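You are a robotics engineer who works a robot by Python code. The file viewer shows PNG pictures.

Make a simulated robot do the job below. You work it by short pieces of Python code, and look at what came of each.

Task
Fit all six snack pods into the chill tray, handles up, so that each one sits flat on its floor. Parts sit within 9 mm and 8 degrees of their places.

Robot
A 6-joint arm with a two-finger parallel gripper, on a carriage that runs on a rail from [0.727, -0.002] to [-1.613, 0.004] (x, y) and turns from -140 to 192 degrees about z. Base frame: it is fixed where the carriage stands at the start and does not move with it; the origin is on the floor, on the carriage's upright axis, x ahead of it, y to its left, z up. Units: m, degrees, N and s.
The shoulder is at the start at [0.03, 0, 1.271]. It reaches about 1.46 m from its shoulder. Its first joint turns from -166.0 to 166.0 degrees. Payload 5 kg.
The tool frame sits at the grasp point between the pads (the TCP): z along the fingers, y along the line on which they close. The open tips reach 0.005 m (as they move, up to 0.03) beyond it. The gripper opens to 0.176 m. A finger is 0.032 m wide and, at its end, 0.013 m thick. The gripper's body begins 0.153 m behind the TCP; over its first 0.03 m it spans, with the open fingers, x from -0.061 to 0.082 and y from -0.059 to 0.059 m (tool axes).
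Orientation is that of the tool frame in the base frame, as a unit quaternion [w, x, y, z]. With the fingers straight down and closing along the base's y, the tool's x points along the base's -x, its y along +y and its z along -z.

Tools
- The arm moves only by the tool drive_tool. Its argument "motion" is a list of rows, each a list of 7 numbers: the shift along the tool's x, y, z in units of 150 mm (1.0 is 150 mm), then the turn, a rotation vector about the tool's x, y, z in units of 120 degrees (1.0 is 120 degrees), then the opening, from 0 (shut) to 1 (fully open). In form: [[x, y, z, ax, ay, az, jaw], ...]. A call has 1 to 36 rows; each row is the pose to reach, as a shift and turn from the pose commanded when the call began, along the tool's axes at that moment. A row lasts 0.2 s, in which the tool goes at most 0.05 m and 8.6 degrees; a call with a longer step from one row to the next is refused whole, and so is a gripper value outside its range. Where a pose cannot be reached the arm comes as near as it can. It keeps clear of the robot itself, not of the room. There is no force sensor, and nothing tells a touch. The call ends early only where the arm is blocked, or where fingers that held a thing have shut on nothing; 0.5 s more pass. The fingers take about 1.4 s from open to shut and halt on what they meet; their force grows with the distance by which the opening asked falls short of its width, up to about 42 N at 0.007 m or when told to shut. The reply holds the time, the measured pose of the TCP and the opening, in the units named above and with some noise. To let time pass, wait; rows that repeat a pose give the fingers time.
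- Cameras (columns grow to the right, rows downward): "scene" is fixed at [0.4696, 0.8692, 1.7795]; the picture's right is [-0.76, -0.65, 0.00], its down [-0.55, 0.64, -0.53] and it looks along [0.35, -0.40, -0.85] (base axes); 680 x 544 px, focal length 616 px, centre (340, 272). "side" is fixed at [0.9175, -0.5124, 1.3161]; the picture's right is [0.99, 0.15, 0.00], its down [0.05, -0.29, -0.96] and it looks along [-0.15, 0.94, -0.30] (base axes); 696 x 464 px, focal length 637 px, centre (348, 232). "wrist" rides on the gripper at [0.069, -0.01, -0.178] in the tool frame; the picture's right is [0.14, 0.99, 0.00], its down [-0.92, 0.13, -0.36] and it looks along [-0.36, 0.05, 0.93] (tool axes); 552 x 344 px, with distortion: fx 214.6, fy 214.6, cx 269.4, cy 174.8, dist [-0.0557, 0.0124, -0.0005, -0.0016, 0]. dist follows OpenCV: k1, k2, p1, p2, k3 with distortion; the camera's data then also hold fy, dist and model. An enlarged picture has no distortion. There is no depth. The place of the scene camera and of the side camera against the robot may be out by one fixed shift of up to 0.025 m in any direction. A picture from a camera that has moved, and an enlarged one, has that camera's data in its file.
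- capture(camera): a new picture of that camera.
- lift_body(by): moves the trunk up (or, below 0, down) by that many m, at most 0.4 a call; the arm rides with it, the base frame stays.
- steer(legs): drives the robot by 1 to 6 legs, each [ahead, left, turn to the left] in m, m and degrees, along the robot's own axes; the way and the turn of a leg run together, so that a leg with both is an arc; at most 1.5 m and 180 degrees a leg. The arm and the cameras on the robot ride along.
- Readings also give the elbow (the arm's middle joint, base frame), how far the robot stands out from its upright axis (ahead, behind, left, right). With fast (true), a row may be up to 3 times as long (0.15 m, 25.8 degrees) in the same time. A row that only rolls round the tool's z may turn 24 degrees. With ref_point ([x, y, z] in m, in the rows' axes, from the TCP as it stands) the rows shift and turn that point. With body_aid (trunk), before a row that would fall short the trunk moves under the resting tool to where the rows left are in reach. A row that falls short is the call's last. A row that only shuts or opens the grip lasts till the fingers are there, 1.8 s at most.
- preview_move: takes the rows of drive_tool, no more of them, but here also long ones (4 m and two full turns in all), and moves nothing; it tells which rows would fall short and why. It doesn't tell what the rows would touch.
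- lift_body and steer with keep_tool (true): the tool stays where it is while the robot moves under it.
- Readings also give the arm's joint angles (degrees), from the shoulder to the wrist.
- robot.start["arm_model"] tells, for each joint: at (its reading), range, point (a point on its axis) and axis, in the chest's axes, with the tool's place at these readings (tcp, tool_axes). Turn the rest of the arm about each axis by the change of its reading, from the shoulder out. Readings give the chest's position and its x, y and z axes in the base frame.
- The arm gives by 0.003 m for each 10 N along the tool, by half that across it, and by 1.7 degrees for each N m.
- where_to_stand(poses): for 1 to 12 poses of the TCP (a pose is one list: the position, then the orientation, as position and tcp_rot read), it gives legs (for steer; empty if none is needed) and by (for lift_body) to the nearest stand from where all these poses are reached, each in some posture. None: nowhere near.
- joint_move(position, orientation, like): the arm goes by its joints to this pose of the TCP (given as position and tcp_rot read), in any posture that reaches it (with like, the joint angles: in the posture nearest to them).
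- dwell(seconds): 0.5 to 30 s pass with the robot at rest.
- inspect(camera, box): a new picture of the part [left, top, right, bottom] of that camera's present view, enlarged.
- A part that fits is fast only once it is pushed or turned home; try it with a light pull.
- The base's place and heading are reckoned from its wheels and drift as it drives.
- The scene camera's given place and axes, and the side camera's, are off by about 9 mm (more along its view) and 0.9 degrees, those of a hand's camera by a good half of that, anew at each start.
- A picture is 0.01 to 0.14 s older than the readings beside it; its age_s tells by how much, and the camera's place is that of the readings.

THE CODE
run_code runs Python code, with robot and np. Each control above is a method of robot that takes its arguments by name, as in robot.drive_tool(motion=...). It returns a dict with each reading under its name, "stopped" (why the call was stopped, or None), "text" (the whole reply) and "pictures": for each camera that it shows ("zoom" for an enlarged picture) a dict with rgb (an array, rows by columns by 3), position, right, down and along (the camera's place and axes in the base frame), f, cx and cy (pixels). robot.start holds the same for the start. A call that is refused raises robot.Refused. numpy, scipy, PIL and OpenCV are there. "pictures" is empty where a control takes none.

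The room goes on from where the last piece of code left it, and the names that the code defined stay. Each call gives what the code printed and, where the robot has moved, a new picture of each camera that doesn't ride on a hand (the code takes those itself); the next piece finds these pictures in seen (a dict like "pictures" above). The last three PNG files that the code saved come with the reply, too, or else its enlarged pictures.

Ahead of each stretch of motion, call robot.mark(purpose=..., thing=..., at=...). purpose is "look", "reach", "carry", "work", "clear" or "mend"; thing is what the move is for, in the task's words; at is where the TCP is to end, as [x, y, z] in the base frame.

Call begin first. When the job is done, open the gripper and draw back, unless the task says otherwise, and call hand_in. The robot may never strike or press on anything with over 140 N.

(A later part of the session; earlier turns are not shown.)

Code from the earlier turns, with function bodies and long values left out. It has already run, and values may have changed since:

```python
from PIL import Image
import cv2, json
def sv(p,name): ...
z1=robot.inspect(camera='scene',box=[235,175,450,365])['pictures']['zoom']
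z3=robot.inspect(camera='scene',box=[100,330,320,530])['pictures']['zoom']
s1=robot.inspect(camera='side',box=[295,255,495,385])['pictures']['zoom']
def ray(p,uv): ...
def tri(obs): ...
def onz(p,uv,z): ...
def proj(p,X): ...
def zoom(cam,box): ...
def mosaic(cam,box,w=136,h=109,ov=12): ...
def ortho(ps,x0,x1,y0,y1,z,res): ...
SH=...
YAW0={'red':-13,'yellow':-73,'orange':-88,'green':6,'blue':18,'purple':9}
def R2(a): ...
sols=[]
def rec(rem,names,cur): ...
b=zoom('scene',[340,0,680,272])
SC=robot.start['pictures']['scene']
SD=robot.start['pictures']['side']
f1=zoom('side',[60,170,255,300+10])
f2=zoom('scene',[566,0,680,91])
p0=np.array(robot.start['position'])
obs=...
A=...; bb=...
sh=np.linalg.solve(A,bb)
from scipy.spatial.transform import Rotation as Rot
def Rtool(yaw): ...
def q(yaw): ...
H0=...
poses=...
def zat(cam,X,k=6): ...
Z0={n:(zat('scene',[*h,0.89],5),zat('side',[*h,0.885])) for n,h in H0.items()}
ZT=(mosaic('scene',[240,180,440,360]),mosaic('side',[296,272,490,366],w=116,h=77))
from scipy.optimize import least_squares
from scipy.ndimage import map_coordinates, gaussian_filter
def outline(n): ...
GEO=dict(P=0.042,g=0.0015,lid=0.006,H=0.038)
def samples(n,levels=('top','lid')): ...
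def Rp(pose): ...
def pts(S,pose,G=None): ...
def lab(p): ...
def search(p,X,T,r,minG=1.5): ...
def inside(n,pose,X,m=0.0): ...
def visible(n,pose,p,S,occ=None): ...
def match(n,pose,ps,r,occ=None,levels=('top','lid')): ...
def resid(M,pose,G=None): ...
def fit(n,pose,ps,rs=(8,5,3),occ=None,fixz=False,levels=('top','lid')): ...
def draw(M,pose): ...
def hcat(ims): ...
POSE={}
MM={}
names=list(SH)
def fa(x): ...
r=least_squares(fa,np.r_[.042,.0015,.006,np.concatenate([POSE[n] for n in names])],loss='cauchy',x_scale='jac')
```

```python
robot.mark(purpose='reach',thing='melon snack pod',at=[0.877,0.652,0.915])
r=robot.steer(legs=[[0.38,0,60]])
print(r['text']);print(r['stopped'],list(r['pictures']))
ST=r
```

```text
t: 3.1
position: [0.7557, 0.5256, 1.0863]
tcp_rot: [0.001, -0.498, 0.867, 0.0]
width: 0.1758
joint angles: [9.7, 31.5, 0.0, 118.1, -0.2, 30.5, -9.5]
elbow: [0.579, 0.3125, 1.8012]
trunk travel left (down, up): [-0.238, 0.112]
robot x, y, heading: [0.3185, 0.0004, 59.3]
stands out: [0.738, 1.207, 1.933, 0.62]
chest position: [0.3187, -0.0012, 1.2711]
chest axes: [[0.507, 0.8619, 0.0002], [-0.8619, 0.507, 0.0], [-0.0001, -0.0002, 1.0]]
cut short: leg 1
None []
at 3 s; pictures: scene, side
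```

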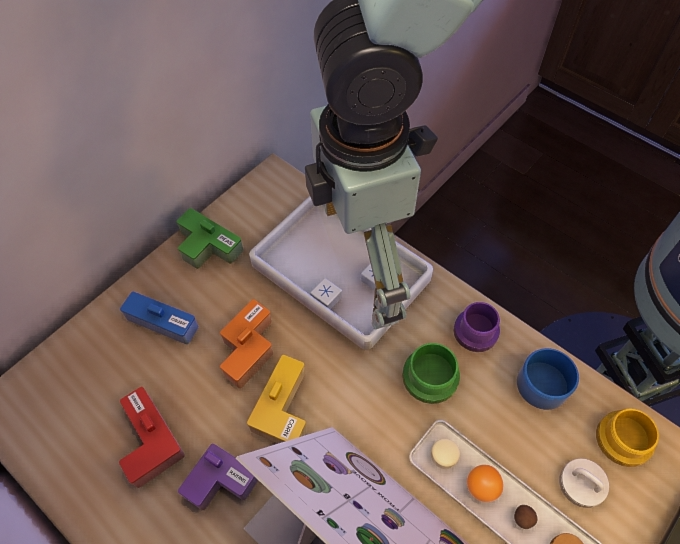

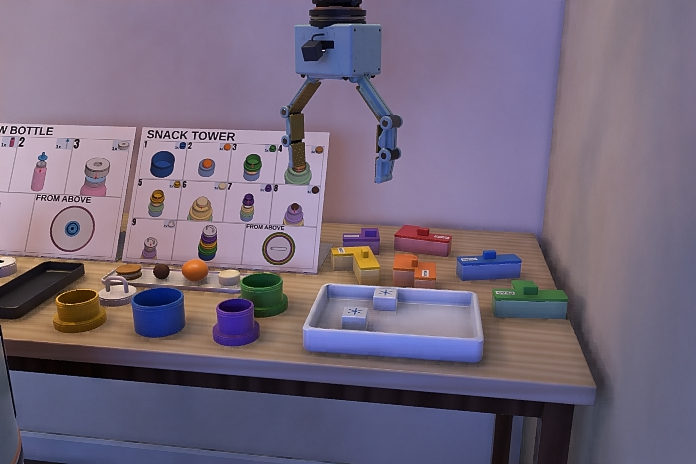

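```python
def readings(k=8):
    P=[];Q=[];W=[]
    for _ in range(k):
        r=robot.capture(camera='wrist')
        if 'position' not in r: return None
        P.append(r['position']);w,x,y,z=r['tcp_rot'];Q.append([x,y,z,w]);W.append(r['width'])
    return np.mean(P,0),Rot.from_quat(Q).mean(),np.mean(W),np.std(P,0)
r=robot.capture(camera='wrist');print(r['text'],r.keys())
w1=r['pictures']['wrist'];print({a:b for a,b in w1.items() if a!='rgb'})
print(readings())
g1=(zat('scene',[0.745,0.51,1.16],3),zat('side',[0.745,0.51,1.16],2.6))
Image.fromarray(hcat([g['rgb'] for g in g1])).save('a.png')
Image.fromarray(w1['rgb']).resize((1104,688),Image.LANCZOS).save('b.png')
```

```text
taken dict_keys(['stopped', 'text', 'taken', 'pictures'])
{'position': array([0.7278, 0.4606, 1.2625]), 'right': array([-0.9249,  0.3801, -0.0032]), 'down': array([0.3532, 0.8627, 0.3619]), 'along': array([ 0.1403,  0.3336, -0.9322]), 'f': 214.6, 'cx': 269.4, 'cy': 174.8, 'fy': 214.6, 'dist': array([-0.0557,  0.0124, -0.0005, -0.0016,  0.    ]), 'model': 'radial', 'age_s': 0.049}
None
at 3 s; pictures: a.png, b.png
```

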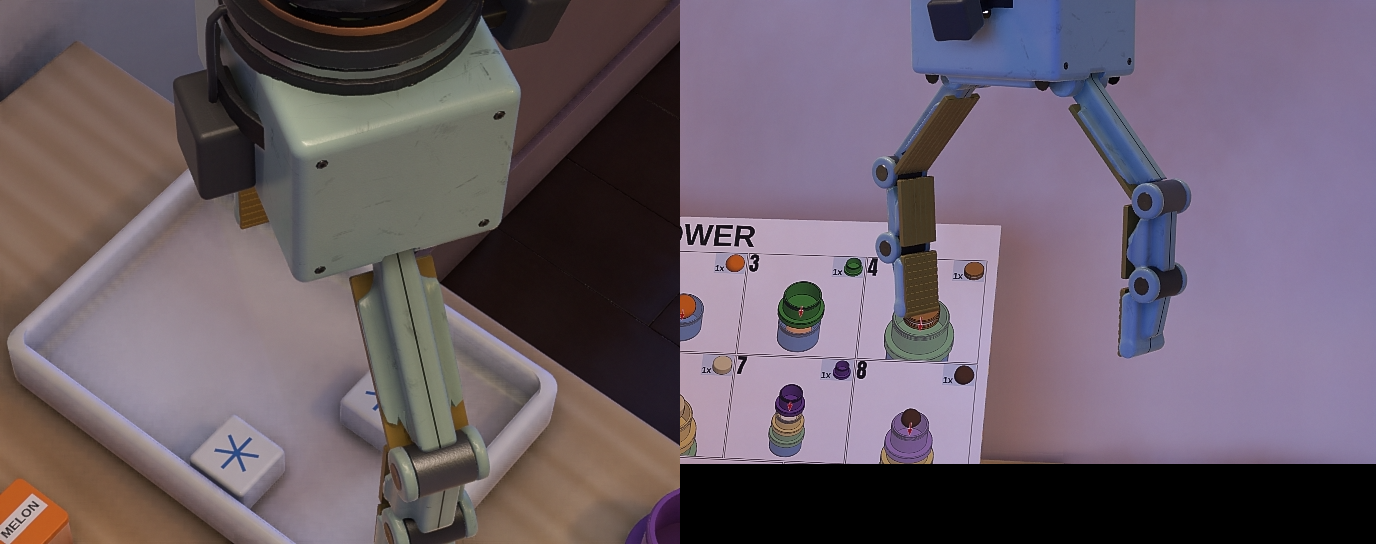

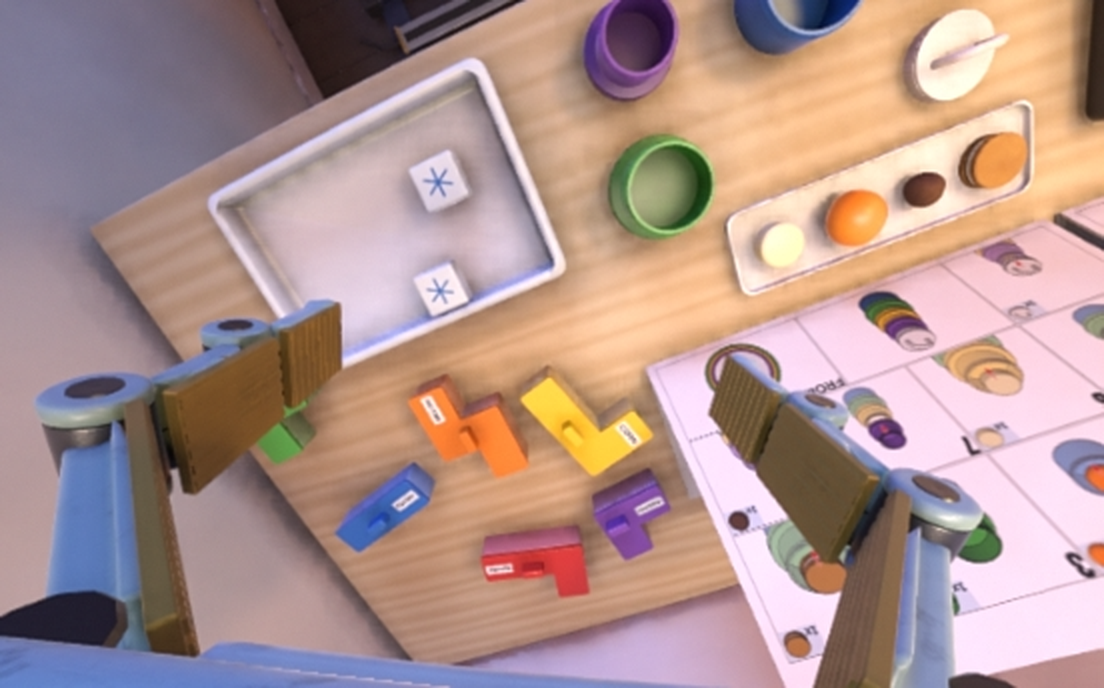

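```python
def tpose(r):
    w,x,y,z=r['tcp_rot'];return np.array(r['position']),Rot.from_quat([x,y,z,w])
p1,R1=tpose(ST)
sh=np.array([.010,.014,-.016])
def T2F(L,p=p1,R=R1): return R.apply(L)+p-sh
ga=zat('side',T2F([0,.09,-.03]));gb=zat('side',T2F([0,-.09,-.03]));gc=zat('scene',T2F([0,.09,-.03]));gd=zat('scene',T2F([0,-.09,-.03]))
def mk(p,Ls):
    im=p['rgb'].copy()
    for u in proj(p,T2F(np.array(Ls))): cv2.circle(im,tuple(np.round(u-.5).astype(int)),3,(255,0,0),1)
    return im
Ls=[[x,y,.005] for x in(-.016,.016) for y in(-.088,.088)]+[[0,.101,.005],[0,-.101,.005]]
Image.fromarray(hcat([mk(ga,Ls),mk(gb,Ls)])).save('a.png');Image.fromarray(hcat([mk(gc,Ls),mk(gd,Ls)])).save('b.png')
ge=zat('side',T2F([0,0,-.21]),4);sv(ge,'c.png')
```

```text
at 3 s; pictures: a.png, b.png, c.png
```

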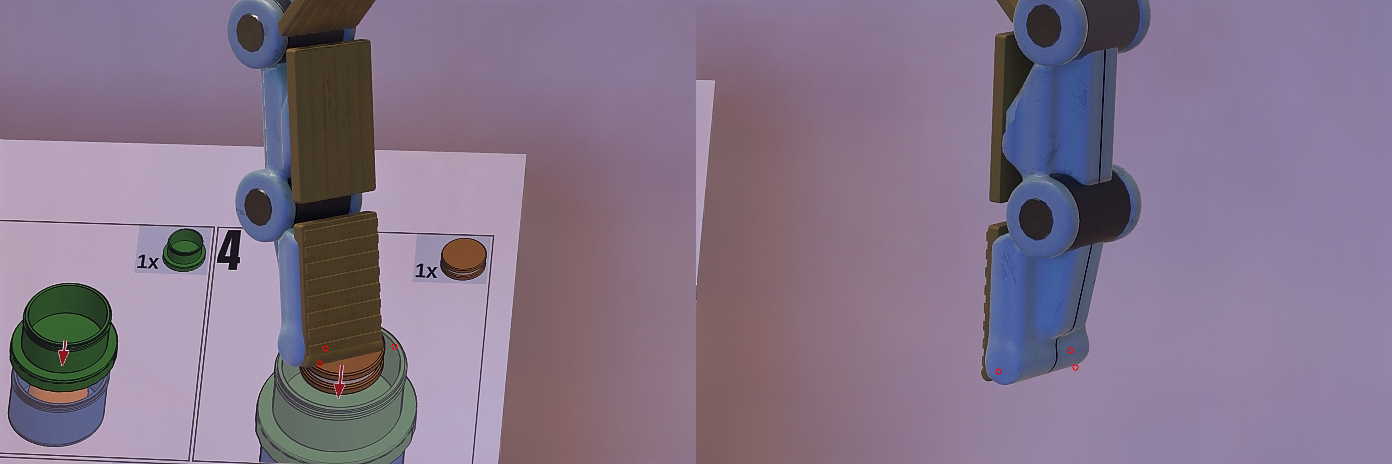

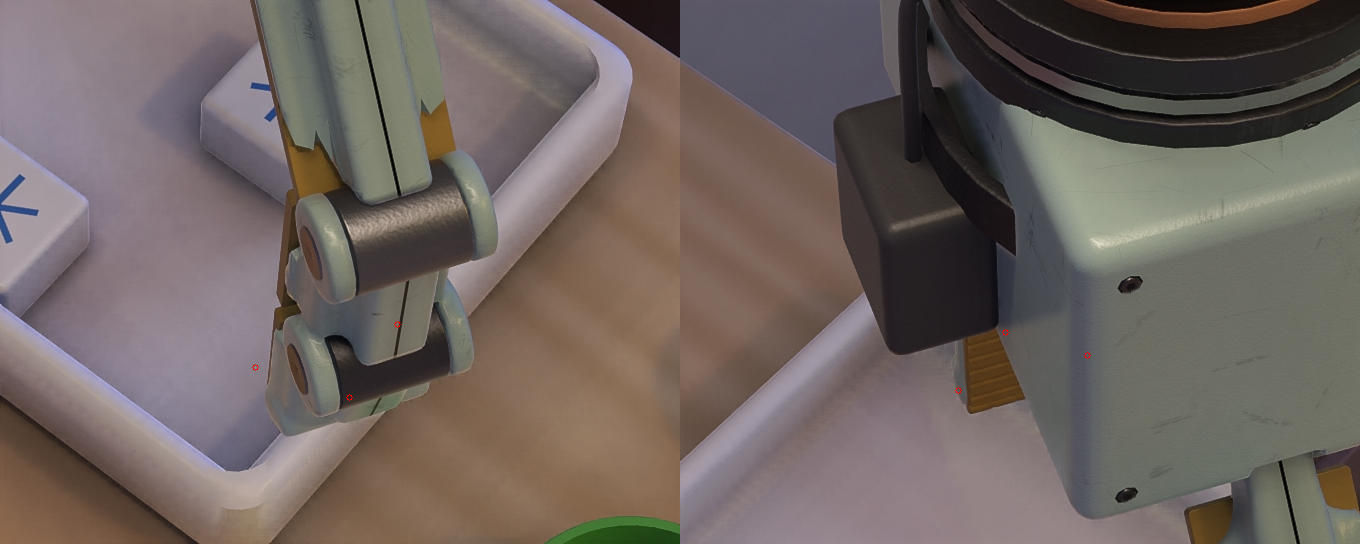

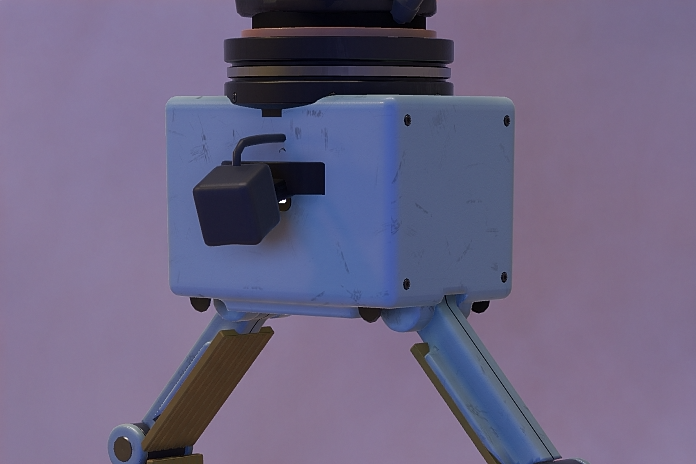

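```python
wa=zoom('wrist',[130,135,222,192]);wb=zoom('wrist',[320,162,412,219]);wc=zoom('wrist',[90,15,300,190]);wd=zoom('wrist',[150,170,360,310])
Image.fromarray(hcat([wa['rgb'],wb['rgb']])).save('a.png')
Image.fromarray(wc['rgb']).resize((wc['rgb'].shape[1]*2,wc['rgb'].shape[0]*2),Image.LANCZOS).save('b.png')
we=zoom('wrist',[150,70,300,163]);sv(we,'c.png')
for w in(wa,wb,wc,wd,we):print(w['rgb'].shape,w['position'],w['along'],w['f'],w['cx'],w['cy'])
```

```text
(347, 552, 3) [0.7278 0.4606 1.2625] [ 0.1403  0.3336 -0.9322] 1249.5 828.4 240.4
(347, 552, 3) [0.7278 0.4606 1.2625] [ 0.1403  0.3336 -0.9322] 1233.3 -292.4 79.8
(347, 552, 3) [0.7278 0.4606 1.2625] [ 0.1403  0.3336 -0.9322] 404.6 423.5 316.7
(347, 552, 3) [0.7278 0.4606 1.2625] [ 0.1403  0.3336 -0.9322] 513.4 311.1 11.4
(347, 552, 3) [0.7278 0.4606 1.2625] [ 0.1403  0.3336 -0.9322] 771.8 439.8 387.7
at 3 s; pictures: a.png, b.png, c.png
```

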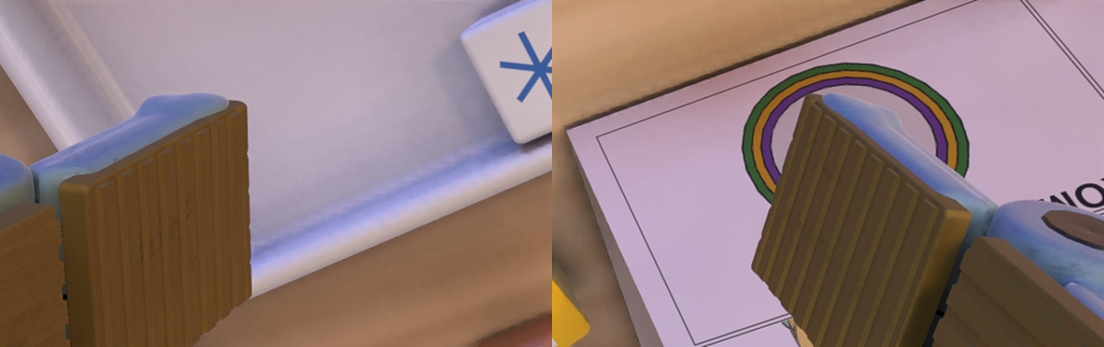

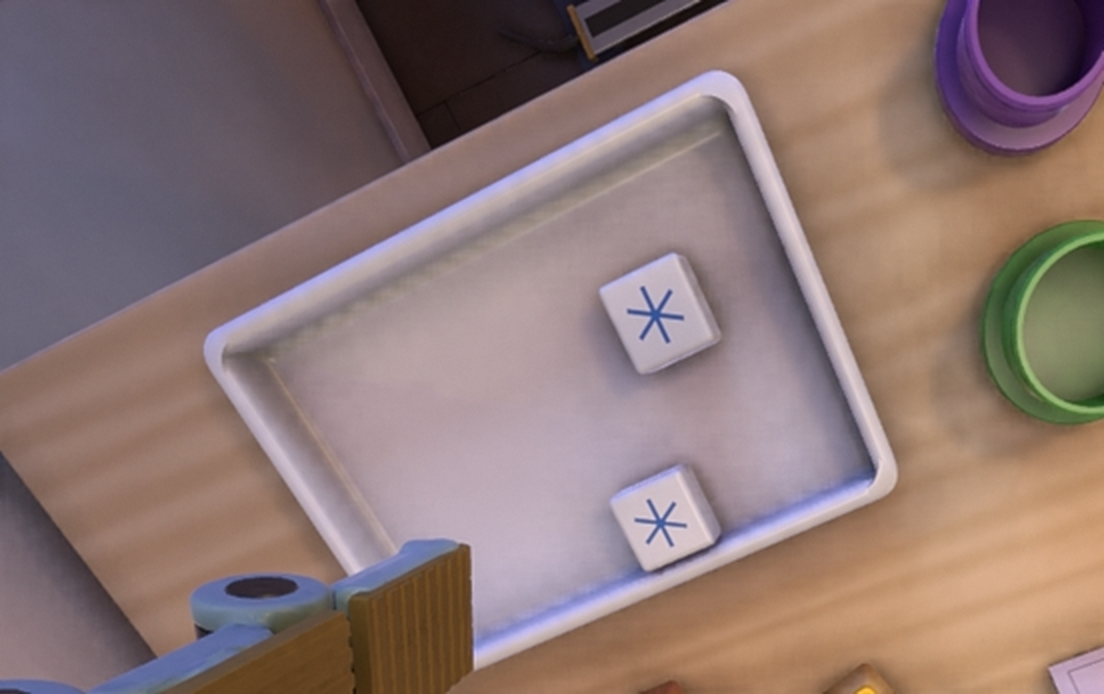

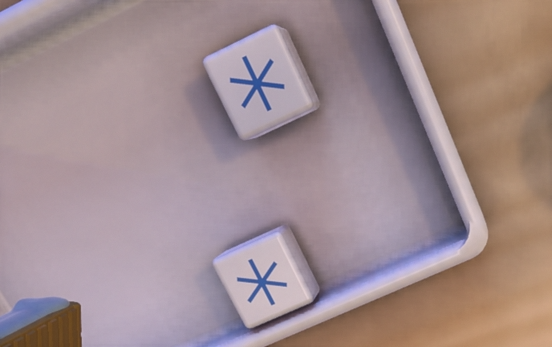

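```python
LB={'red':(1,0),'yellow':(-1,-1),'orange':(1,.5),'green':(-1,0),'blue':(-1,0),'purple':(-1,0)}
GEO.update(la=.0155,lb=.0062,P=.0417)
def samples(n,levels=('top','lid','label')):
    S=[]
    for x,y,nx,ny in outline(n):
        for t in np.linspace(-.33,.33,9):
            for lv in levels:
                if lv!='label': S.append((x-ny*t,y+nx*t,nx,ny,{'top':0,'lid':1,'bot':2}[lv],0))
    if 'label' in levels:
        for nx,ny in((1,0),(-1,0),(0,1),(0,-1)):
            for t in(np.linspace(-.0045,.0045,5) if nx else np.linspace(-.013,.013,9)): S.append((*LB[n],nx,ny,3,t))
    return np.array(S)
def pts(S,pose,G=None):
    G=G or GEO;lv=S[:,4].astype(int)
    ins=np.array([G['g']+.0004,G['g']+.0002,G['g']+.001,0])[lv]
    ins=np.where(lv==3,-np.where(S[:,2]!=0,G['la'],G['lb']),ins)
    z=np.array([-.0004,-G['lid'],-G['H'],.0002])[lv]
    L=np.c_[S[:,0]*G['P']-S[:,2]*ins-S[:,3]*S[:,5],S[:,1]*G['P']-S[:,3]*ins+S[:,2]*S[:,5],z]
    r=Rp(pose).as_matrix().T
    return L@r+pose[:3],np.c_[S[:,2],S[:,3],0*z]@r,np.c_[-S[:,3],S[:,2],0*z]@r
def visible(n,pose,p,S,occ=None):
    X,N,T=pts(S,pose);V=p['position']-X;V/=np.linalg.norm(V,axis=1)[:,None];f=(V*N).sum(1)
    m=np.where(S[:,4]==0,f<0.0,np.where(S[:,4]==3,True,f>0.1))
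    for t in np.arange(.004,.13,.003):
        m&=~inside(n,pose,X+V*t,0.001)
    if occ:
        for t in np.arange(.002,.4,.004): m&=~occ(X+V*t)
    return m
LV=('top','lid','label')
match.__defaults__=(None,LV);fit.__defaults__=((8,5,3),None,False,LV)
def kind(p):
    if np.allclose(p['position'],SC['position'],atol=1e-3):return 'scene'
    if np.allclose(p['position'],SD['position'],atol=1e-3):return 'side'
    return 'wrist'
def cor(p,C=None):
    C=C or CAL;p=p.get('raw',p);k=kind(p);c=C[k];A=np.c_[p['right'],p['down'],p['along']];lab(p)
    r=Rot.from_rotvec(c[3:6],degrees=True).as_matrix()
    if k=='wrist': pos=p['position']+A@c[:3];A=A@r
    else: pos=p['position']+c[:3];A=r@A
    return dict(p,position=pos,right=A[:,0],down=A[:,1],along=A[:,2],raw=p)
CAL={'scene':np.zeros(6),'side':np.zeros(6),'wrist':np.zeros(6)}
# edge matches, each picture on its own
OBS={n:[] for n in SH}
for n in SH:
    for p in Z0[n]:
        po,M,e=fit(n,POSE[n],[p],fixz=True);OBS[n]+=M;print(n,kind(p),po,e)
    if n!='green':
        st=POSE[n]+[.012,.012,-.016,0]
        u,v=proj(w1,st[:3]);p=zoom('wrist',[u-60,v-38,u+60,v+38])
        po,M,e=fit(n,st,[p],rs=(14,10,6,4,2),fixz=True,levels=('top','lid'));po,M,e=fit(n,po,[p],rs=(3,2),fixz=True);OBS[n]+=M;print(n,'wrist',po,e,po-POSE[n])
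Image.fromarray(np.vstack([hcat([draw(OBS[n][2:],POSE[n]+[1,1,0,0]) for n in ns]) for ns in(['red','yellow'],['orange','blue'],['purple','purple'])])).save('a.png')
```

```text
red scene [  0.8758   0.8289   0.8961 -12.4865] (68, 0.42)
red side [  0.8754   0.8286   0.8961 -13.2971] (98, 0.34)
red wrist [  0.8954   0.8414   0.8801 -12.6224] (35, 0.26) [ 0.0193  0.0124 -0.016   0.1931]
yellow scene [  0.7667   0.6719   0.896  -72.4432] (112, 1.0)
yellow side [  0.7674   0.6708   0.896  -72.9625] (107, 0.4)
yellow wrist [  0.7787   0.6914   0.88   -71.5455] (67, 0.59) [ 0.0113  0.0205 -0.016   1.4526]
orange scene [  0.8668   0.6378   0.895  -88.3432] (105, 0.43)
orange side [  0.8673   0.6378   0.895  -88.1205] (107, 0.62)
orange wrist [  0.878    0.6489   0.879  -90.6865] (43, 0.59) [ 0.0108  0.011  -0.016  -1.9733]
green scene [1.0698 0.53   0.894  5.9157] (109, 0.61)
green side [1.0691 0.5301 0.894  5.9634] (108, 0.63)
blue scene [ 1.0097  0.6996  0.8949 17.1031] (90, 0.84)
blue side [ 1.0106  0.6998  0.8949 17.2538] (92, 0.33)
blue wrist [ 1.0147  0.7061  0.8789 17.5236] (37, 0.05) [ 0.0045  0.0063 -0.016   0.1722]
purple scene [0.762  0.8032 0.8966 8.5405] (63, 0.98)
purple side [0.7632 0.8032 0.8966 9.0796] (83, 0.45)
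purple wrist [ 0.7946  0.8283  0.8806 22.7872] (25, 0.97) [ 0.0315  0.0247 -0.016  13.5033]
at 3 s; pictures: a.png
```

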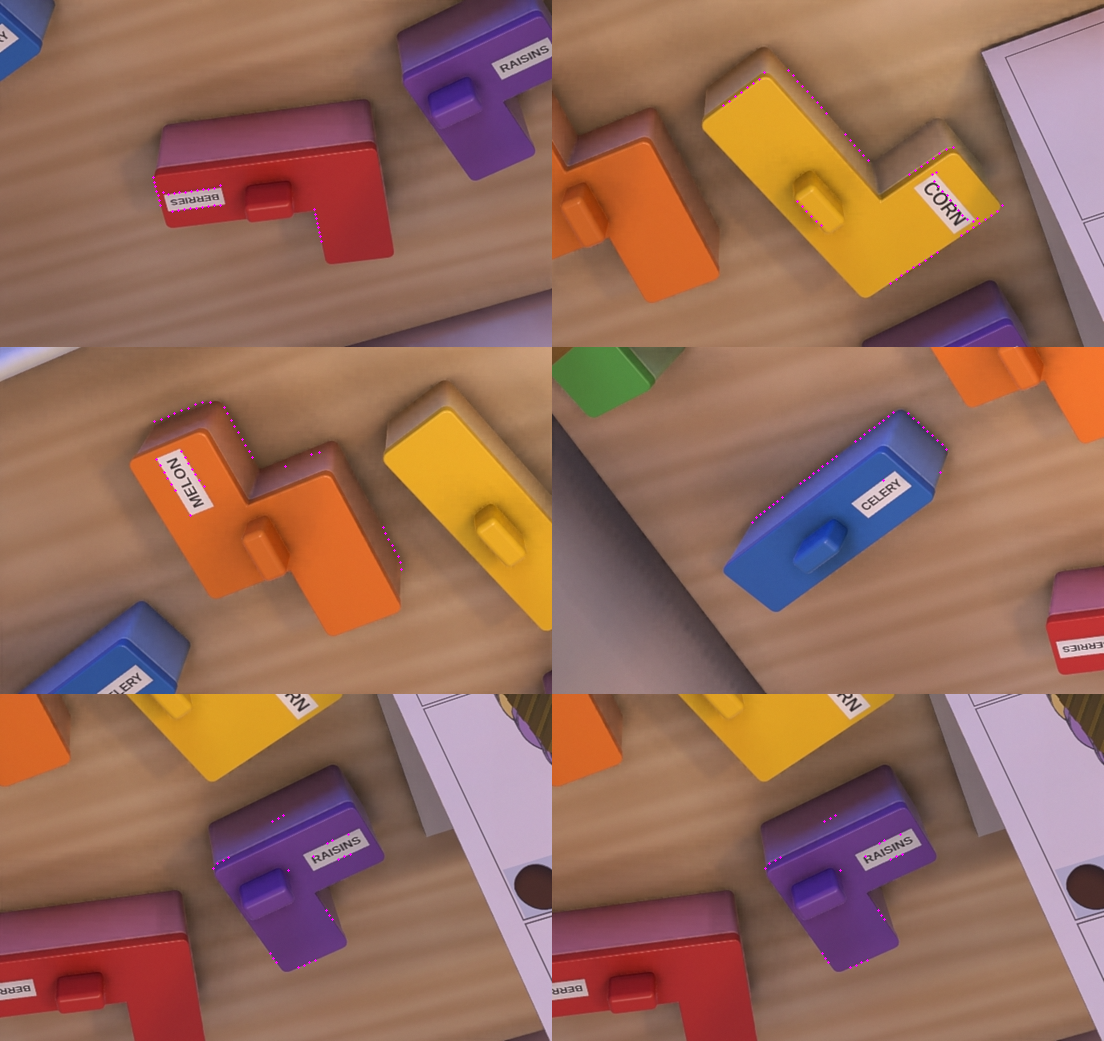

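```python
def labelc(p,uv0):
    L=lab(p);ch=np.hypot(L[...,1],L[...,2]);m=((ch<22)&(L[...,0]>50)&(L[...,2]<10)).astype(np.uint8)
    m=cv2.morphologyEx(m,cv2.MORPH_CLOSE,np.ones((5,5),np.uint8))
    best=None
    for c in cv2.findContours(m,cv2.RETR_EXTERNAL,cv2.CHAIN_APPROX_NONE)[0]:
        h=cv2.convexHull(c);M=cv2.moments(h)
        if 300<M['m00']<15000:
            u=np.array([M['m10'],M['m01']])/M['m00']+.5;d=np.linalg.norm(u-uv0)
            if best is None or d<best[0]:best=(d,u,M['m00'])
    return best
def starc(p,uv0,r):
    L=lab(p);H,W=L.shape[:2];Y,X=np.mgrid[:H,:W];win=np.hypot(X-uv0[0],Y-uv0[1])<r
    im=p['rgb'].astype(float);m=win&(im[...,0]<.5*im[...,2])
    return np.array([X[m].mean(),Y[m].mean()])+.5
def labX(n,pose,P=.0417): return pose[:3]+Rp(pose).apply([LB[n][0]*P,LB[n][1]*P,.0002])
PICS={n:[m[0] for m in OBS[n]] for n in SH}
LOBS=[]
for n in SH:
    for p in PICS[n]:
        X=labX(n,POSE[n])+([.018,.018,-.016] if kind(p)=='wrist' else 0)
        d=labelc(p,proj(p,X));print(n,kind(p),d)
        if d and d[0]<25:LOBS.append((n,p,d[1]))
SOBS=[(0,z1,starc(z1,(437,277),26)),(1,z1,starc(z1,(293,332),26)),(0,s1,np.array([210.3,201.5])),(1,s1,np.array([315.6,136.5])),(0,we,starc(we,(257,85),32)),(1,we,starc(we,(262,282),30))]
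print([s[2] for s in SOBS])
p0,R0=tpose(robot.start)
# (pose index, picture, pixel, sign x, sign y)
FOBS=[(0,f1,(260,428),-1,1),(0,f1,(375,434),1,1),(0,f2,(497,117),1,-1),(0,f2,(599,161),-1,-1)]
FOBS=[(i,p,u,-sx,sy) for i,p,u,sx,sy in FOBS]
FOBS+=[(1,ga,(310,367),1,1),(1,ga,(382,352),-1,1),(1,gb,(286,380),1,-1),(1,gd,(290,413),-1,-1),
       (1,wa,(247,102),1,-1),(1,wa,(252,294),-1,-1),(1,wb,(254,95),1,1),(1,wb,(200,267),-1,1)]
TP=[(p0,R0),(p1,R1)]
def unpack(x):
    C={'scene':np.r_[x[0:3]+x[3:6],x[6:9]],'side':np.r_[x[0:3]+x[9:12],x[12:15]],'wrist':x[15:21]}
    G=dict(GEO,P=x[21],g=x[22],lid=x[23],la=x[24],lb=x[25])
    PO={n:np.r_[x[27+3*i:29+3*i],x[26],x[29+3*i]] for i,n in enumerate(names)}
    return C,G,PO,[np.r_[x[45:47],x[49]],np.r_[x[47:49],x[49]]],x[50:53],x[53:55]
def bundle(x,edges=None):
    C,G,PO,STAR,dr,fg=unpack(x)
    r=[x[0:3]/.015,x[3:6]/.006,x[6:9]/.6,x[9:12]/.006,x[12:15]/.6,x[15:18]/.0035,x[18:21]/.35,(x[21:26]-[.0417,.0015,.006,.0155,.0062])/.001,dr/[.004,.002,.4],(fg-[.016,.005])/.0006]
    for n,p,u in LOBS: r.append((proj(cor(p,C),labX(n,PO[n],G['P']))-u)/1.0)
    for i,p,u in SOBS: r.append((proj(cor(p,C),STAR[i])-u)/.7)
    for i,p,u,sx,sy in FOBS:
        X=TP[i][0]+TP[i][1].apply([sx*fg[0],sy*.0879,fg[1]])
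        if i==0:X=Rot.from_euler('z',dr[2],degrees=True).apply(X)+[dr[0],dr[1],0]
        r.append((proj(cor(p,C),X)-u)/2.5)
    if edges:
        for n in names: r.append(resid([(cor(p,C),S,uv,nn) for p,S,uv,nn in edges[n]],PO[n],G)/2.0)
    return np.concatenate(r)
x0=np.r_[sh,np.zeros(18),.0417,.0015,.006,.0155,.0062,.879,np.concatenate([[POSE[n][0]+.01,POSE[n][1]+.014,POSE[n][3]] for n in names]),.7965,.42,.836,.504,.881,0,0,0,.016,.005]
rb=least_squares(bundle,x0,x_scale='jac',loss='soft_l1');print(rb.cost);print(np.round(rb.fun,1))
for v in unpack(rb.x):print(v)
```

```text
red scene (np.float64(9.71502799738943), array([271.874 , 158.1192]), 3885.5)
red side (np.float64(1.9805115536834088), array([466.5835, 217.9015]), 850.5)
red wrist (np.float64(10.036517556728864), array([194.6825, 199.5921]), 863.0)
yellow scene (np.float64(5.630075071637798), array([403.5422, 442.2217]), 3777.5)
yellow side (np.float64(0.21058094071038785), array([206.744 , 168.5559]), 877.0)
yellow wrist (np.float64(7.725428563567488), array([393.0285, 204.0011]), 1223.0)
orange scene (np.float64(2.775638034204305), array([383.4228, 135.439 ]), 2840.0)
orange side (np.float64(2.0397537113037623), array([416.0097, 255.141 ]), 1310.0)
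orange wrist (np.float64(9.217856683568655), array([185.1618, 135.071 ]), 1410.0)
green scene (np.float64(1.5726959572972499), array([425.7374, 317.1955]), 2449.5)
green side (np.float64(0.7658266430755983), array([205.6229, 198.4717]), 1823.5)
blue scene (np.float64(1.993603623677373), array([448.3705, 312.4471]), 3139.0)
blue side (np.float64(1.6303460758881005), array([234.8066, 209.7051]), 1177.5)
blue wrist (np.float64(10.742109380654263), array([329.7296, 147.682 ]), 1176.0)
purple scene (np.float64(4.713096476133575), array([453.6931, 347.3598]), 4750.0)
purple side (np.float64(1.1155501209955938), array([238.9719, 201.9968]), 762.5)
purple wrist (np.float64(7.108221329821232), array([336.5089, 155.745 ]), 1163.5)
[array([436.9   , 276.8282]), array([292.7551, 332.2959]), array([210.3, 201.5]), array([315.6, 136.5]), array([257.1604,  83.7138]), array([261.7981, 281.8434])]
5.726382725385342
[ 0.8  0.2 -0.2 -0.1 -0.   0.1  1.5 -0.1  0.2  0.4  0.1 -0.2 -0.5 -0.5 -0.1  0.5 -0.9 -0.8  1.4  0.1 -0.1  0.   0.   0.   0.   0.   0.3  0.4  0.6
 -0.4  0.  -0.3 -0.  -0.2  0.2 -0.1 -0.3  0.1 -0.1  0.2  0.   0.2  0.   0.3 -0.3  0.  -0.2  0.1  0.5  0.  -0.   0.  -0.  -0.1  0.2 -0.2  0.2 -0.5
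 -0.  -0.1  0.  -0.1 -0.  -0.1 -0.2  0.2  0.3  0.1 -0.3  0.4  0.1  0.  -0.1  0.1 -0.1  0.2  0.1  0.5 -0.2 -1.1  0.4  0.1 -0.1 -0.4 -0.  -0.2  0.2
  0.5 -0.6 -0.2 -0.1  0.   0.4 -0.1  0.2 -0.1  0.1  0.3 -0.6 -0.2  0.1]
{'scene': array([ 0.011 ,  0.0033, -0.0028,  0.9016, -0.0563,  0.115 ]), 'side': array([ 0.014 ,  0.0038, -0.005 , -0.3225, -0.2827, -0.0435]), 'wrist': array([ 0.0018, -0.0033, -0.0026,  0.4961,  0.0273, -0.0368])}
{'P': np.float64(0.04170000002112896), 'g': np.float64(0.0015), 'lid': np.float64(0.006), 'H': 0.038, 'la': np.float64(0.0155), 'lb': np.float64(0.0062)}
{'red': array([  0.8922,   0.8455,   0.8779, -10.6888]), 'yellow': array([  0.7811,   0.6858,   0.8779, -74.8513]), 'orange': array([  0.8821,   0.6524,   0.8779, -85.5336]), 'green': array([1.0875, 0.5485, 0.8779, 9.9727]), 'blue': array([ 1.0284,  0.716 ,  0.8779, 17.2264]), 'purple': array([0.7783, 0.8189, 0.8779, 7.0871])}
[array([0.8018, 0.4202, 0.8802]), array([0.8423, 0.5044, 0.8802])]
[0.0012 0.0008 0.2508]
[0.0158 0.005 ]
at 3 s; pictures: none, as the robot has not moved
```

```python
CAL,G_,PO,STAR,_,_=unpack(rb.x)
for n in names:
    l=labX(n,PO[n]);PO[n][3]=POSE[n][3];PO[n][:3]+=l-labX(n,PO[n])
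xb=rb.x.copy()
for it in range(2):
    ED={}
    for i,n in enumerate(names):
        po,M,e=fit(n,PO[n],[cor(p) for p in PICS[n]],rs=(4,3) if it==0 else (3,));ED[n]=M;print(n,po,e)
        xb[27+3*i:30+3*i]=po[[0,1,3]]
    rb2=least_squares(bundle,xb,x_scale='jac',loss='cauchy',kwargs=dict(edges=ED),max_nfev=25);xb=rb2.x
    CAL,G_,PO,STAR,_,_=unpack(xb);GEO.update(G_)
for v in unpack(xb):print(v)
O=ortho([cor(p) for p in ZT[0]],0.71,1.02,0.33,0.56,STAR[0][2],0.00025);Image.fromarray(O).save('a.png')
wt=[zoom('wrist',b) for b in([90,60,200,130],[170,15,280,85],[200,70,310,140],[110,120,220,190],[180,110,290,180],[140,50,250,120])]
O=ortho([cor(p) for p in wt],0.71,1.02,0.33,0.56,STAR[0][2],0.00025);Image.fromarray(O).save('b.png')
```

```text
red [  0.8931   0.8474   0.8779 -12.9722] (280, 0.56)
yellow [  0.783    0.6873   0.8783 -72.4237] (332, 0.67)
orange [  0.8844   0.6532   0.8782 -88.8106] (313, 0.67)
green [1.0877 0.5452 0.8781 5.8245] (220, 0.76)
blue [ 1.0283  0.7157  0.8784 17.0904] (280, 0.73)
purple [0.7788 0.8205 0.8783 9.1421] (230, 0.33)
red [  0.8922   0.8493   0.8776 -13.0488] (264, 0.43)
yellow [  0.7825   0.6888   0.8779 -72.4702] (339, 0.53)
orange [  0.8838   0.6547   0.8779 -88.5112] (326, 0.5)
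green [1.0879 0.547  0.8776 5.9988] (218, 0.54)
blue [ 1.0284  0.7176  0.8779 17.4424] (272, 0.31)
purple [0.7782 0.8222 0.8778 8.8589] (244, 0.49)
{'scene': array([0.0136, 0.0056, 0.0012, 0.8882, 0.207 , 0.1254]), 'side': array([ 0.0139,  0.006 , -0.0069, -0.2613, -0.3007, -0.0324]), 'wrist': array([ 0.0011, -0.0038, -0.0026,  0.3651,  0.1966, -0.071 ])}
{'P': np.float64(0.04192459810447596), 'g': np.float64(0.0012940975185419766), 'lid': np.float64(0.00583057209660295), 'H': 0.038, 'la': np.float64(0.016050750428731664), 'lb': np.float64(0.0060726418359563815)}
{'red': array([  0.8922,   0.8493,   0.8777, -12.9703]), 'yellow': array([  0.7825,   0.6889,   0.8777, -72.4951]), 'orange': array([  0.8838,   0.6549,   0.8777, -88.4465]), 'green': array([1.0878, 0.547 , 0.8777, 5.9413]), 'blue': array([ 1.0284,  0.7177,  0.8777, 17.2699]), 'purple': array([0.7781, 0.8222, 0.8777, 8.8451])}
[array([0.8018, 0.4209, 0.88  ]), array([0.8422, 0.5052, 0.88  ])]
[0.003  0.0014 0.015 ]
[0.0157 0.005 ]
at 3 s; pictures: a.png, b.png
```

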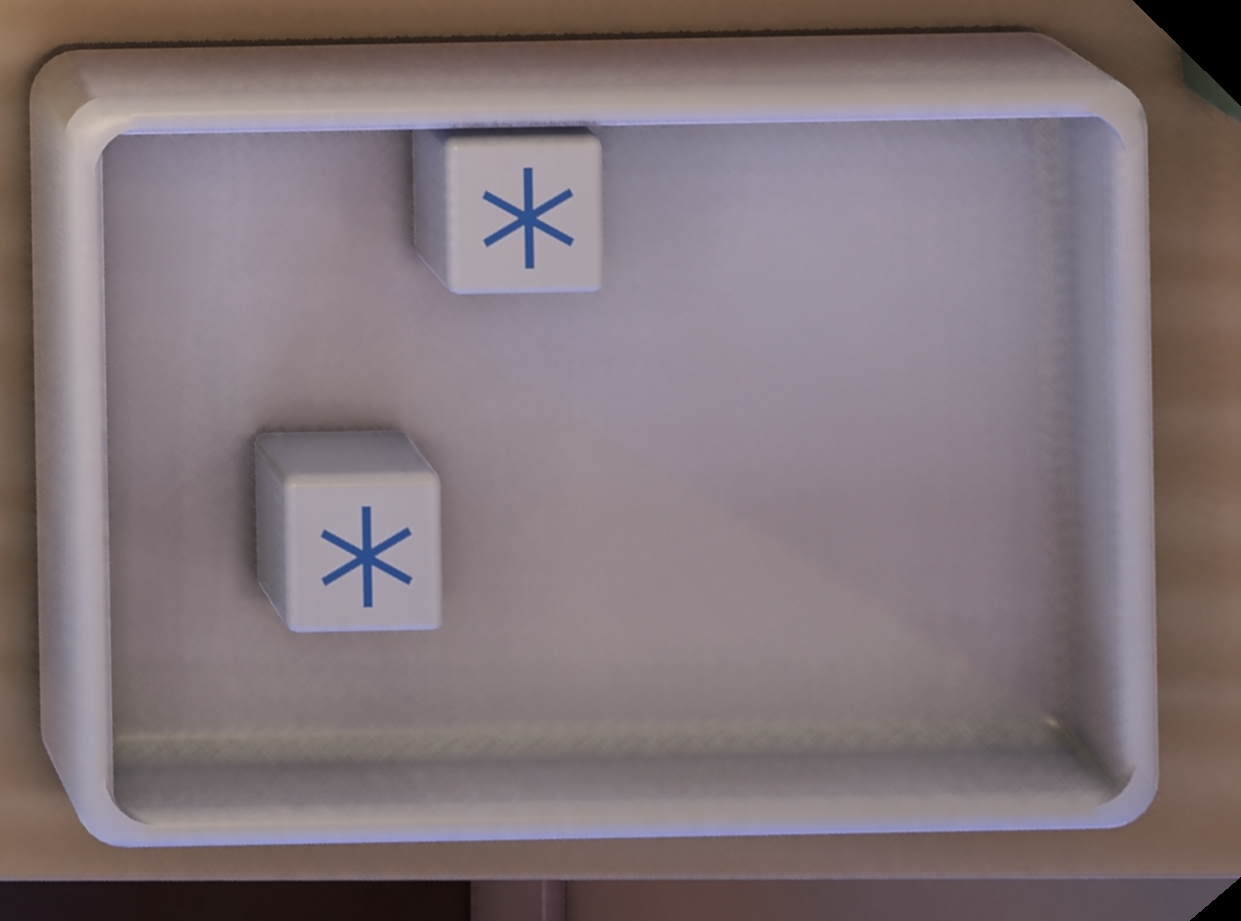

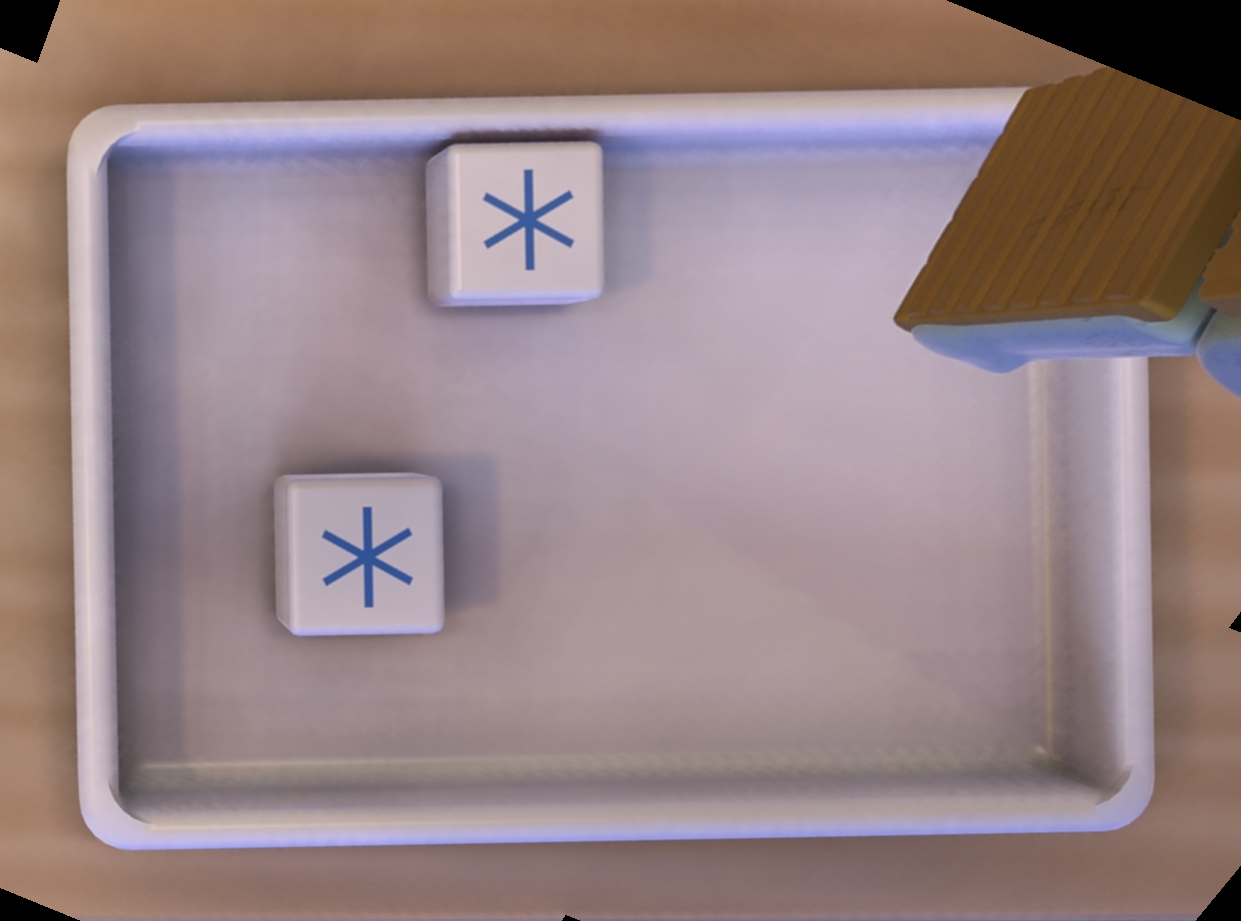

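```python
def onplane(p,uv,X0,N):
    o,d=ray(p,uv);return o+d*((np.array(X0)-o)@N)/(d@N)
TY=1.08;TC=np.array([.8640,.4431]);GEO['P']=.0419
Ny=np.r_[R2(TY)@[0,1],0]
print('block bottom',onplane(cor(s1),(312,200),STAR[1]-.019*Ny,Ny))
print('rim front top',onplane(cor(s1),(340,279),np.r_[TC,0]-.0875*Ny,Ny),'rim back top',onplane(cor(s1),(400,119.5),np.r_[TC,0]+.0915*Ny,Ny),'tray bottom',onplane(cor(s1),(340,361),np.r_[TC,0]-.092*Ny,Ny))
Nb=np.r_[R2(PO['blue'][3])@[0,1],0];pb=cor(Z0['blue'][1])
print('pod bottom',onplane(pb,(370,330),PO['blue'][:3]-.0185*Nb,Nb),'handle top',onplane(pb,(357,156),PO['blue'][:3]+.004*Nb,Nb),'handle foot',onplane(pb,(360,210),PO['blue'][:3]-.005*Nb,Nb))
print('handle ends',onplane(pb,(316,185),PO['blue'][:3]+.004*Nb,Nb),onplane(pb,(398,185),PO['blue'][:3]-.004*Nb,Nb))
print('baseboard',onz(cor(b),(110,468),0),onz(cor(b),(372,203),0))
print('sign top right',tri([(cor(z3),(412,345)),(cor(SD),(330,132))]),'bottom',tri([(cor(z3),(675,266)),(cor(SD),(318,272))]))
print('table corner',tri([(cor(SC),(273,154)),(cor(SD),(595,387))]))
SOL=sols[0]
def target(n):
    cs,a,h=SOL[n];return np.r_[TC+R2(TY)@((np.array(h)-[2.5,1.5])*GEO['P']),0,a+TY]
for n in names:print(n,target(n))
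def yawof(R):
    x=R.apply([1,0,0]);return np.degrees(np.arctan2(-x[1],-x[0]))
CMD={'p':p1.copy(),'R':R1,'yaw':yawof(R1),'w':.176}
print(CMD['yaw'],R1.apply([0,0,1]))
def rows_for(path):
    # path rows: x,y,z,yaw,width
    out=[]
    for x,y,z,yw,w in path:
        d=CMD['R'].inv().apply(np.array([x,y,z])-CMD['p'])
        rv=(CMD['R'].inv()*Rtool(yw)).as_rotvec(degrees=True)
        want=-(yw-CMD['yaw'])
        if abs(rv[2]-want)>180: rv=rv*(1-360/np.linalg.norm(rv))
        out.append([float(v) for v in np.r_[d/.15,rv/120,np.clip(w/.176,0,1)]])
    return out
def go(path):
    r=robot.drive_tool(motion=rows_for(path));x,y,z,yw,w=path[-1]
    CMD.update(p=np.array([x,y,z]),R=Rtool(yw),yaw=yw,w=w)
    p,R=tpose(r);print(r['text'].replace('\n',' | '));print('stopped',r['stopped'],'err mm',(p-CMD['p'])*1e3,'rot err',(R*CMD['R'].inv()).as_rotvec(degrees=True))
    return r
def sm(s): s=np.clip(s,0,1);return s*s*(3-2*s)
def cur(): return np.r_[CMD['p'],CMD['yaw'],CMD['w']]
def line(b,n,a=None):
    a=cur() if a is None else np.array(a);return [a+(np.array(b)-a)*sm(k/n) for k in range(1,n+1)]
o=PO['orange'];path=line([o[0],o[1],0.950,o[3]+180,.036],10)
print(robot.preview_move(motion=rows_for(path))['text'])
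```

```text
block bottom [0.8429 0.4863 0.8544]
rim front top [0.8674 0.3556 0.8782] rim back top [0.8821 0.535  0.8796] tray bottom [0.8688 0.3512 0.8414]
pod bottom [1.035  0.7004 0.8398] handle top [1.0282 0.7218 0.8934] handle foot [1.0298 0.7129 0.8775]
handle ends [1.0152 0.7178 0.8838] [1.0419 0.7177 0.8854]
baseboard [ 1.161  -0.1861  0.    ] [ 1.1622 -1.0495  0.    ]
sign top right (array([0.6889, 0.8169, 1.105 ]), [0.0002, 0.0002]) bottom (array([0.6886, 0.6668, 0.846 ]), [0.0023, 0.0023])
table corner (array([1.1537, 0.318 , 0.8377]), [0.0001, 0.0001])
red [0.8023 0.3791 0.     1.08  ]
yellow [  0.928    0.3814   0.     181.08  ]
orange [0.9268 0.4443 0.     1.08  ]
green [  0.8427   0.4637   0.     181.08  ]
blue [0.9257 0.5071 0.     1.08  ]
purple [  0.7581   0.504    0.     181.08  ]
59.745691599148444 [ 0.0017  0.001  -1.    ]
every row is in reach
at 3 s; pictures: scene, side
```

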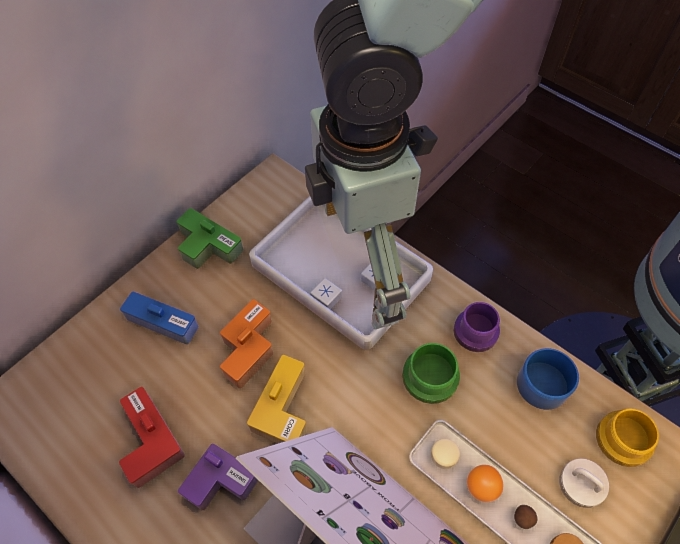

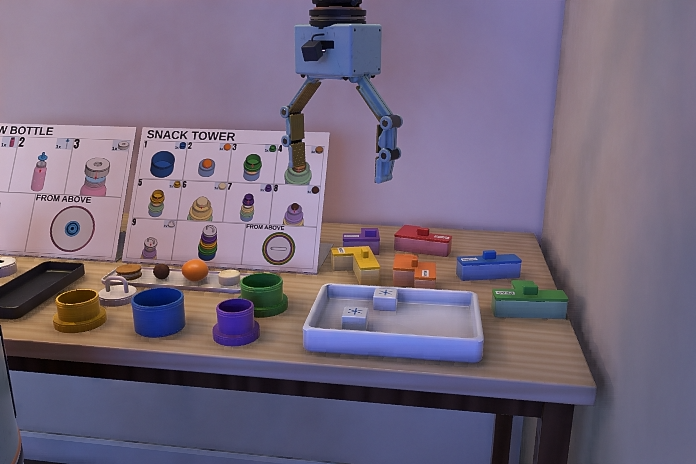

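```python
robot.mark(purpose='reach',thing='melon snack pod',at=[float(o[0]),float(o[1]),0.911])
r=go(path);p2,R2_=tpose(r);W2=r['width']
def zc(cam,X,k=6):
    P=cor(SC if cam=='scene' else SD)
    H,W=P['rgb'].shape[:2];u,v=proj(P,X);w=W/k;h=H/k
    l=np.clip(u-w/2,0,W-w);t=np.clip(v-h/2,0,H-h)
    return cor(zoom(cam,[l,t,l+w,t+h]))
def mkp(p,Xs):
    im=p['rgb'].copy()
    for u in proj(p,np.array(Xs)): cv2.circle(im,tuple(np.round(u-.5).astype(int)),3,(0,255,255),1)
    return im
ha=zc('side',p2+[0,0,-.04]);hb=zc('scene',p2+[0,0,-.04]);hw=cor(zoom('wrist',[190,115,350,215]))
Xs=[p2+R2_.apply([x,y,.03]) for x in(-.016,.016) for y in(-W2/2,W2/2)]
Image.fromarray(hcat([mkp(ha,Xs),mkp(hb,Xs)])).save('a.png');Image.fromarray(mkp(hw,Xs)).resize((1104,694),Image.LANCZOS).save('b.png')
```

```text
t: 5.6 | position: [0.8838, 0.6539, 0.9496] | tcp_rot: [0.003, 0.714, -0.7, 0.003] | width: 0.036 | joint angles: [10.6, 51.1, 0.0, 94.4, -0.5, 34.8, -41.9] | elbow: [0.6834, 0.4276, 1.6451] | joints allow a turn about the tool's z of: [210.0, -130.0] | trunk travel left (down, up): [-0.238, 0.112] | robot x, y, heading: [0.3187, 0.0004, 59.4] | stands out: [0.917, 1.207, 1.934, 0.62] | chest position: [0.3188, -0.0011, 1.2711] | chest axes: [[0.5067, 0.8621, 0.0002], [-0.8621, 0.5067, 0.0], [-0.0001, -0.0002, 1.0]]
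stopped None err mm [ 0.0145 -0.9591 -0.4   ] rot err [-0.4862 -0.0066 -0.4189]
at 6 s; pictures: scene, side, a.png, b.png
```

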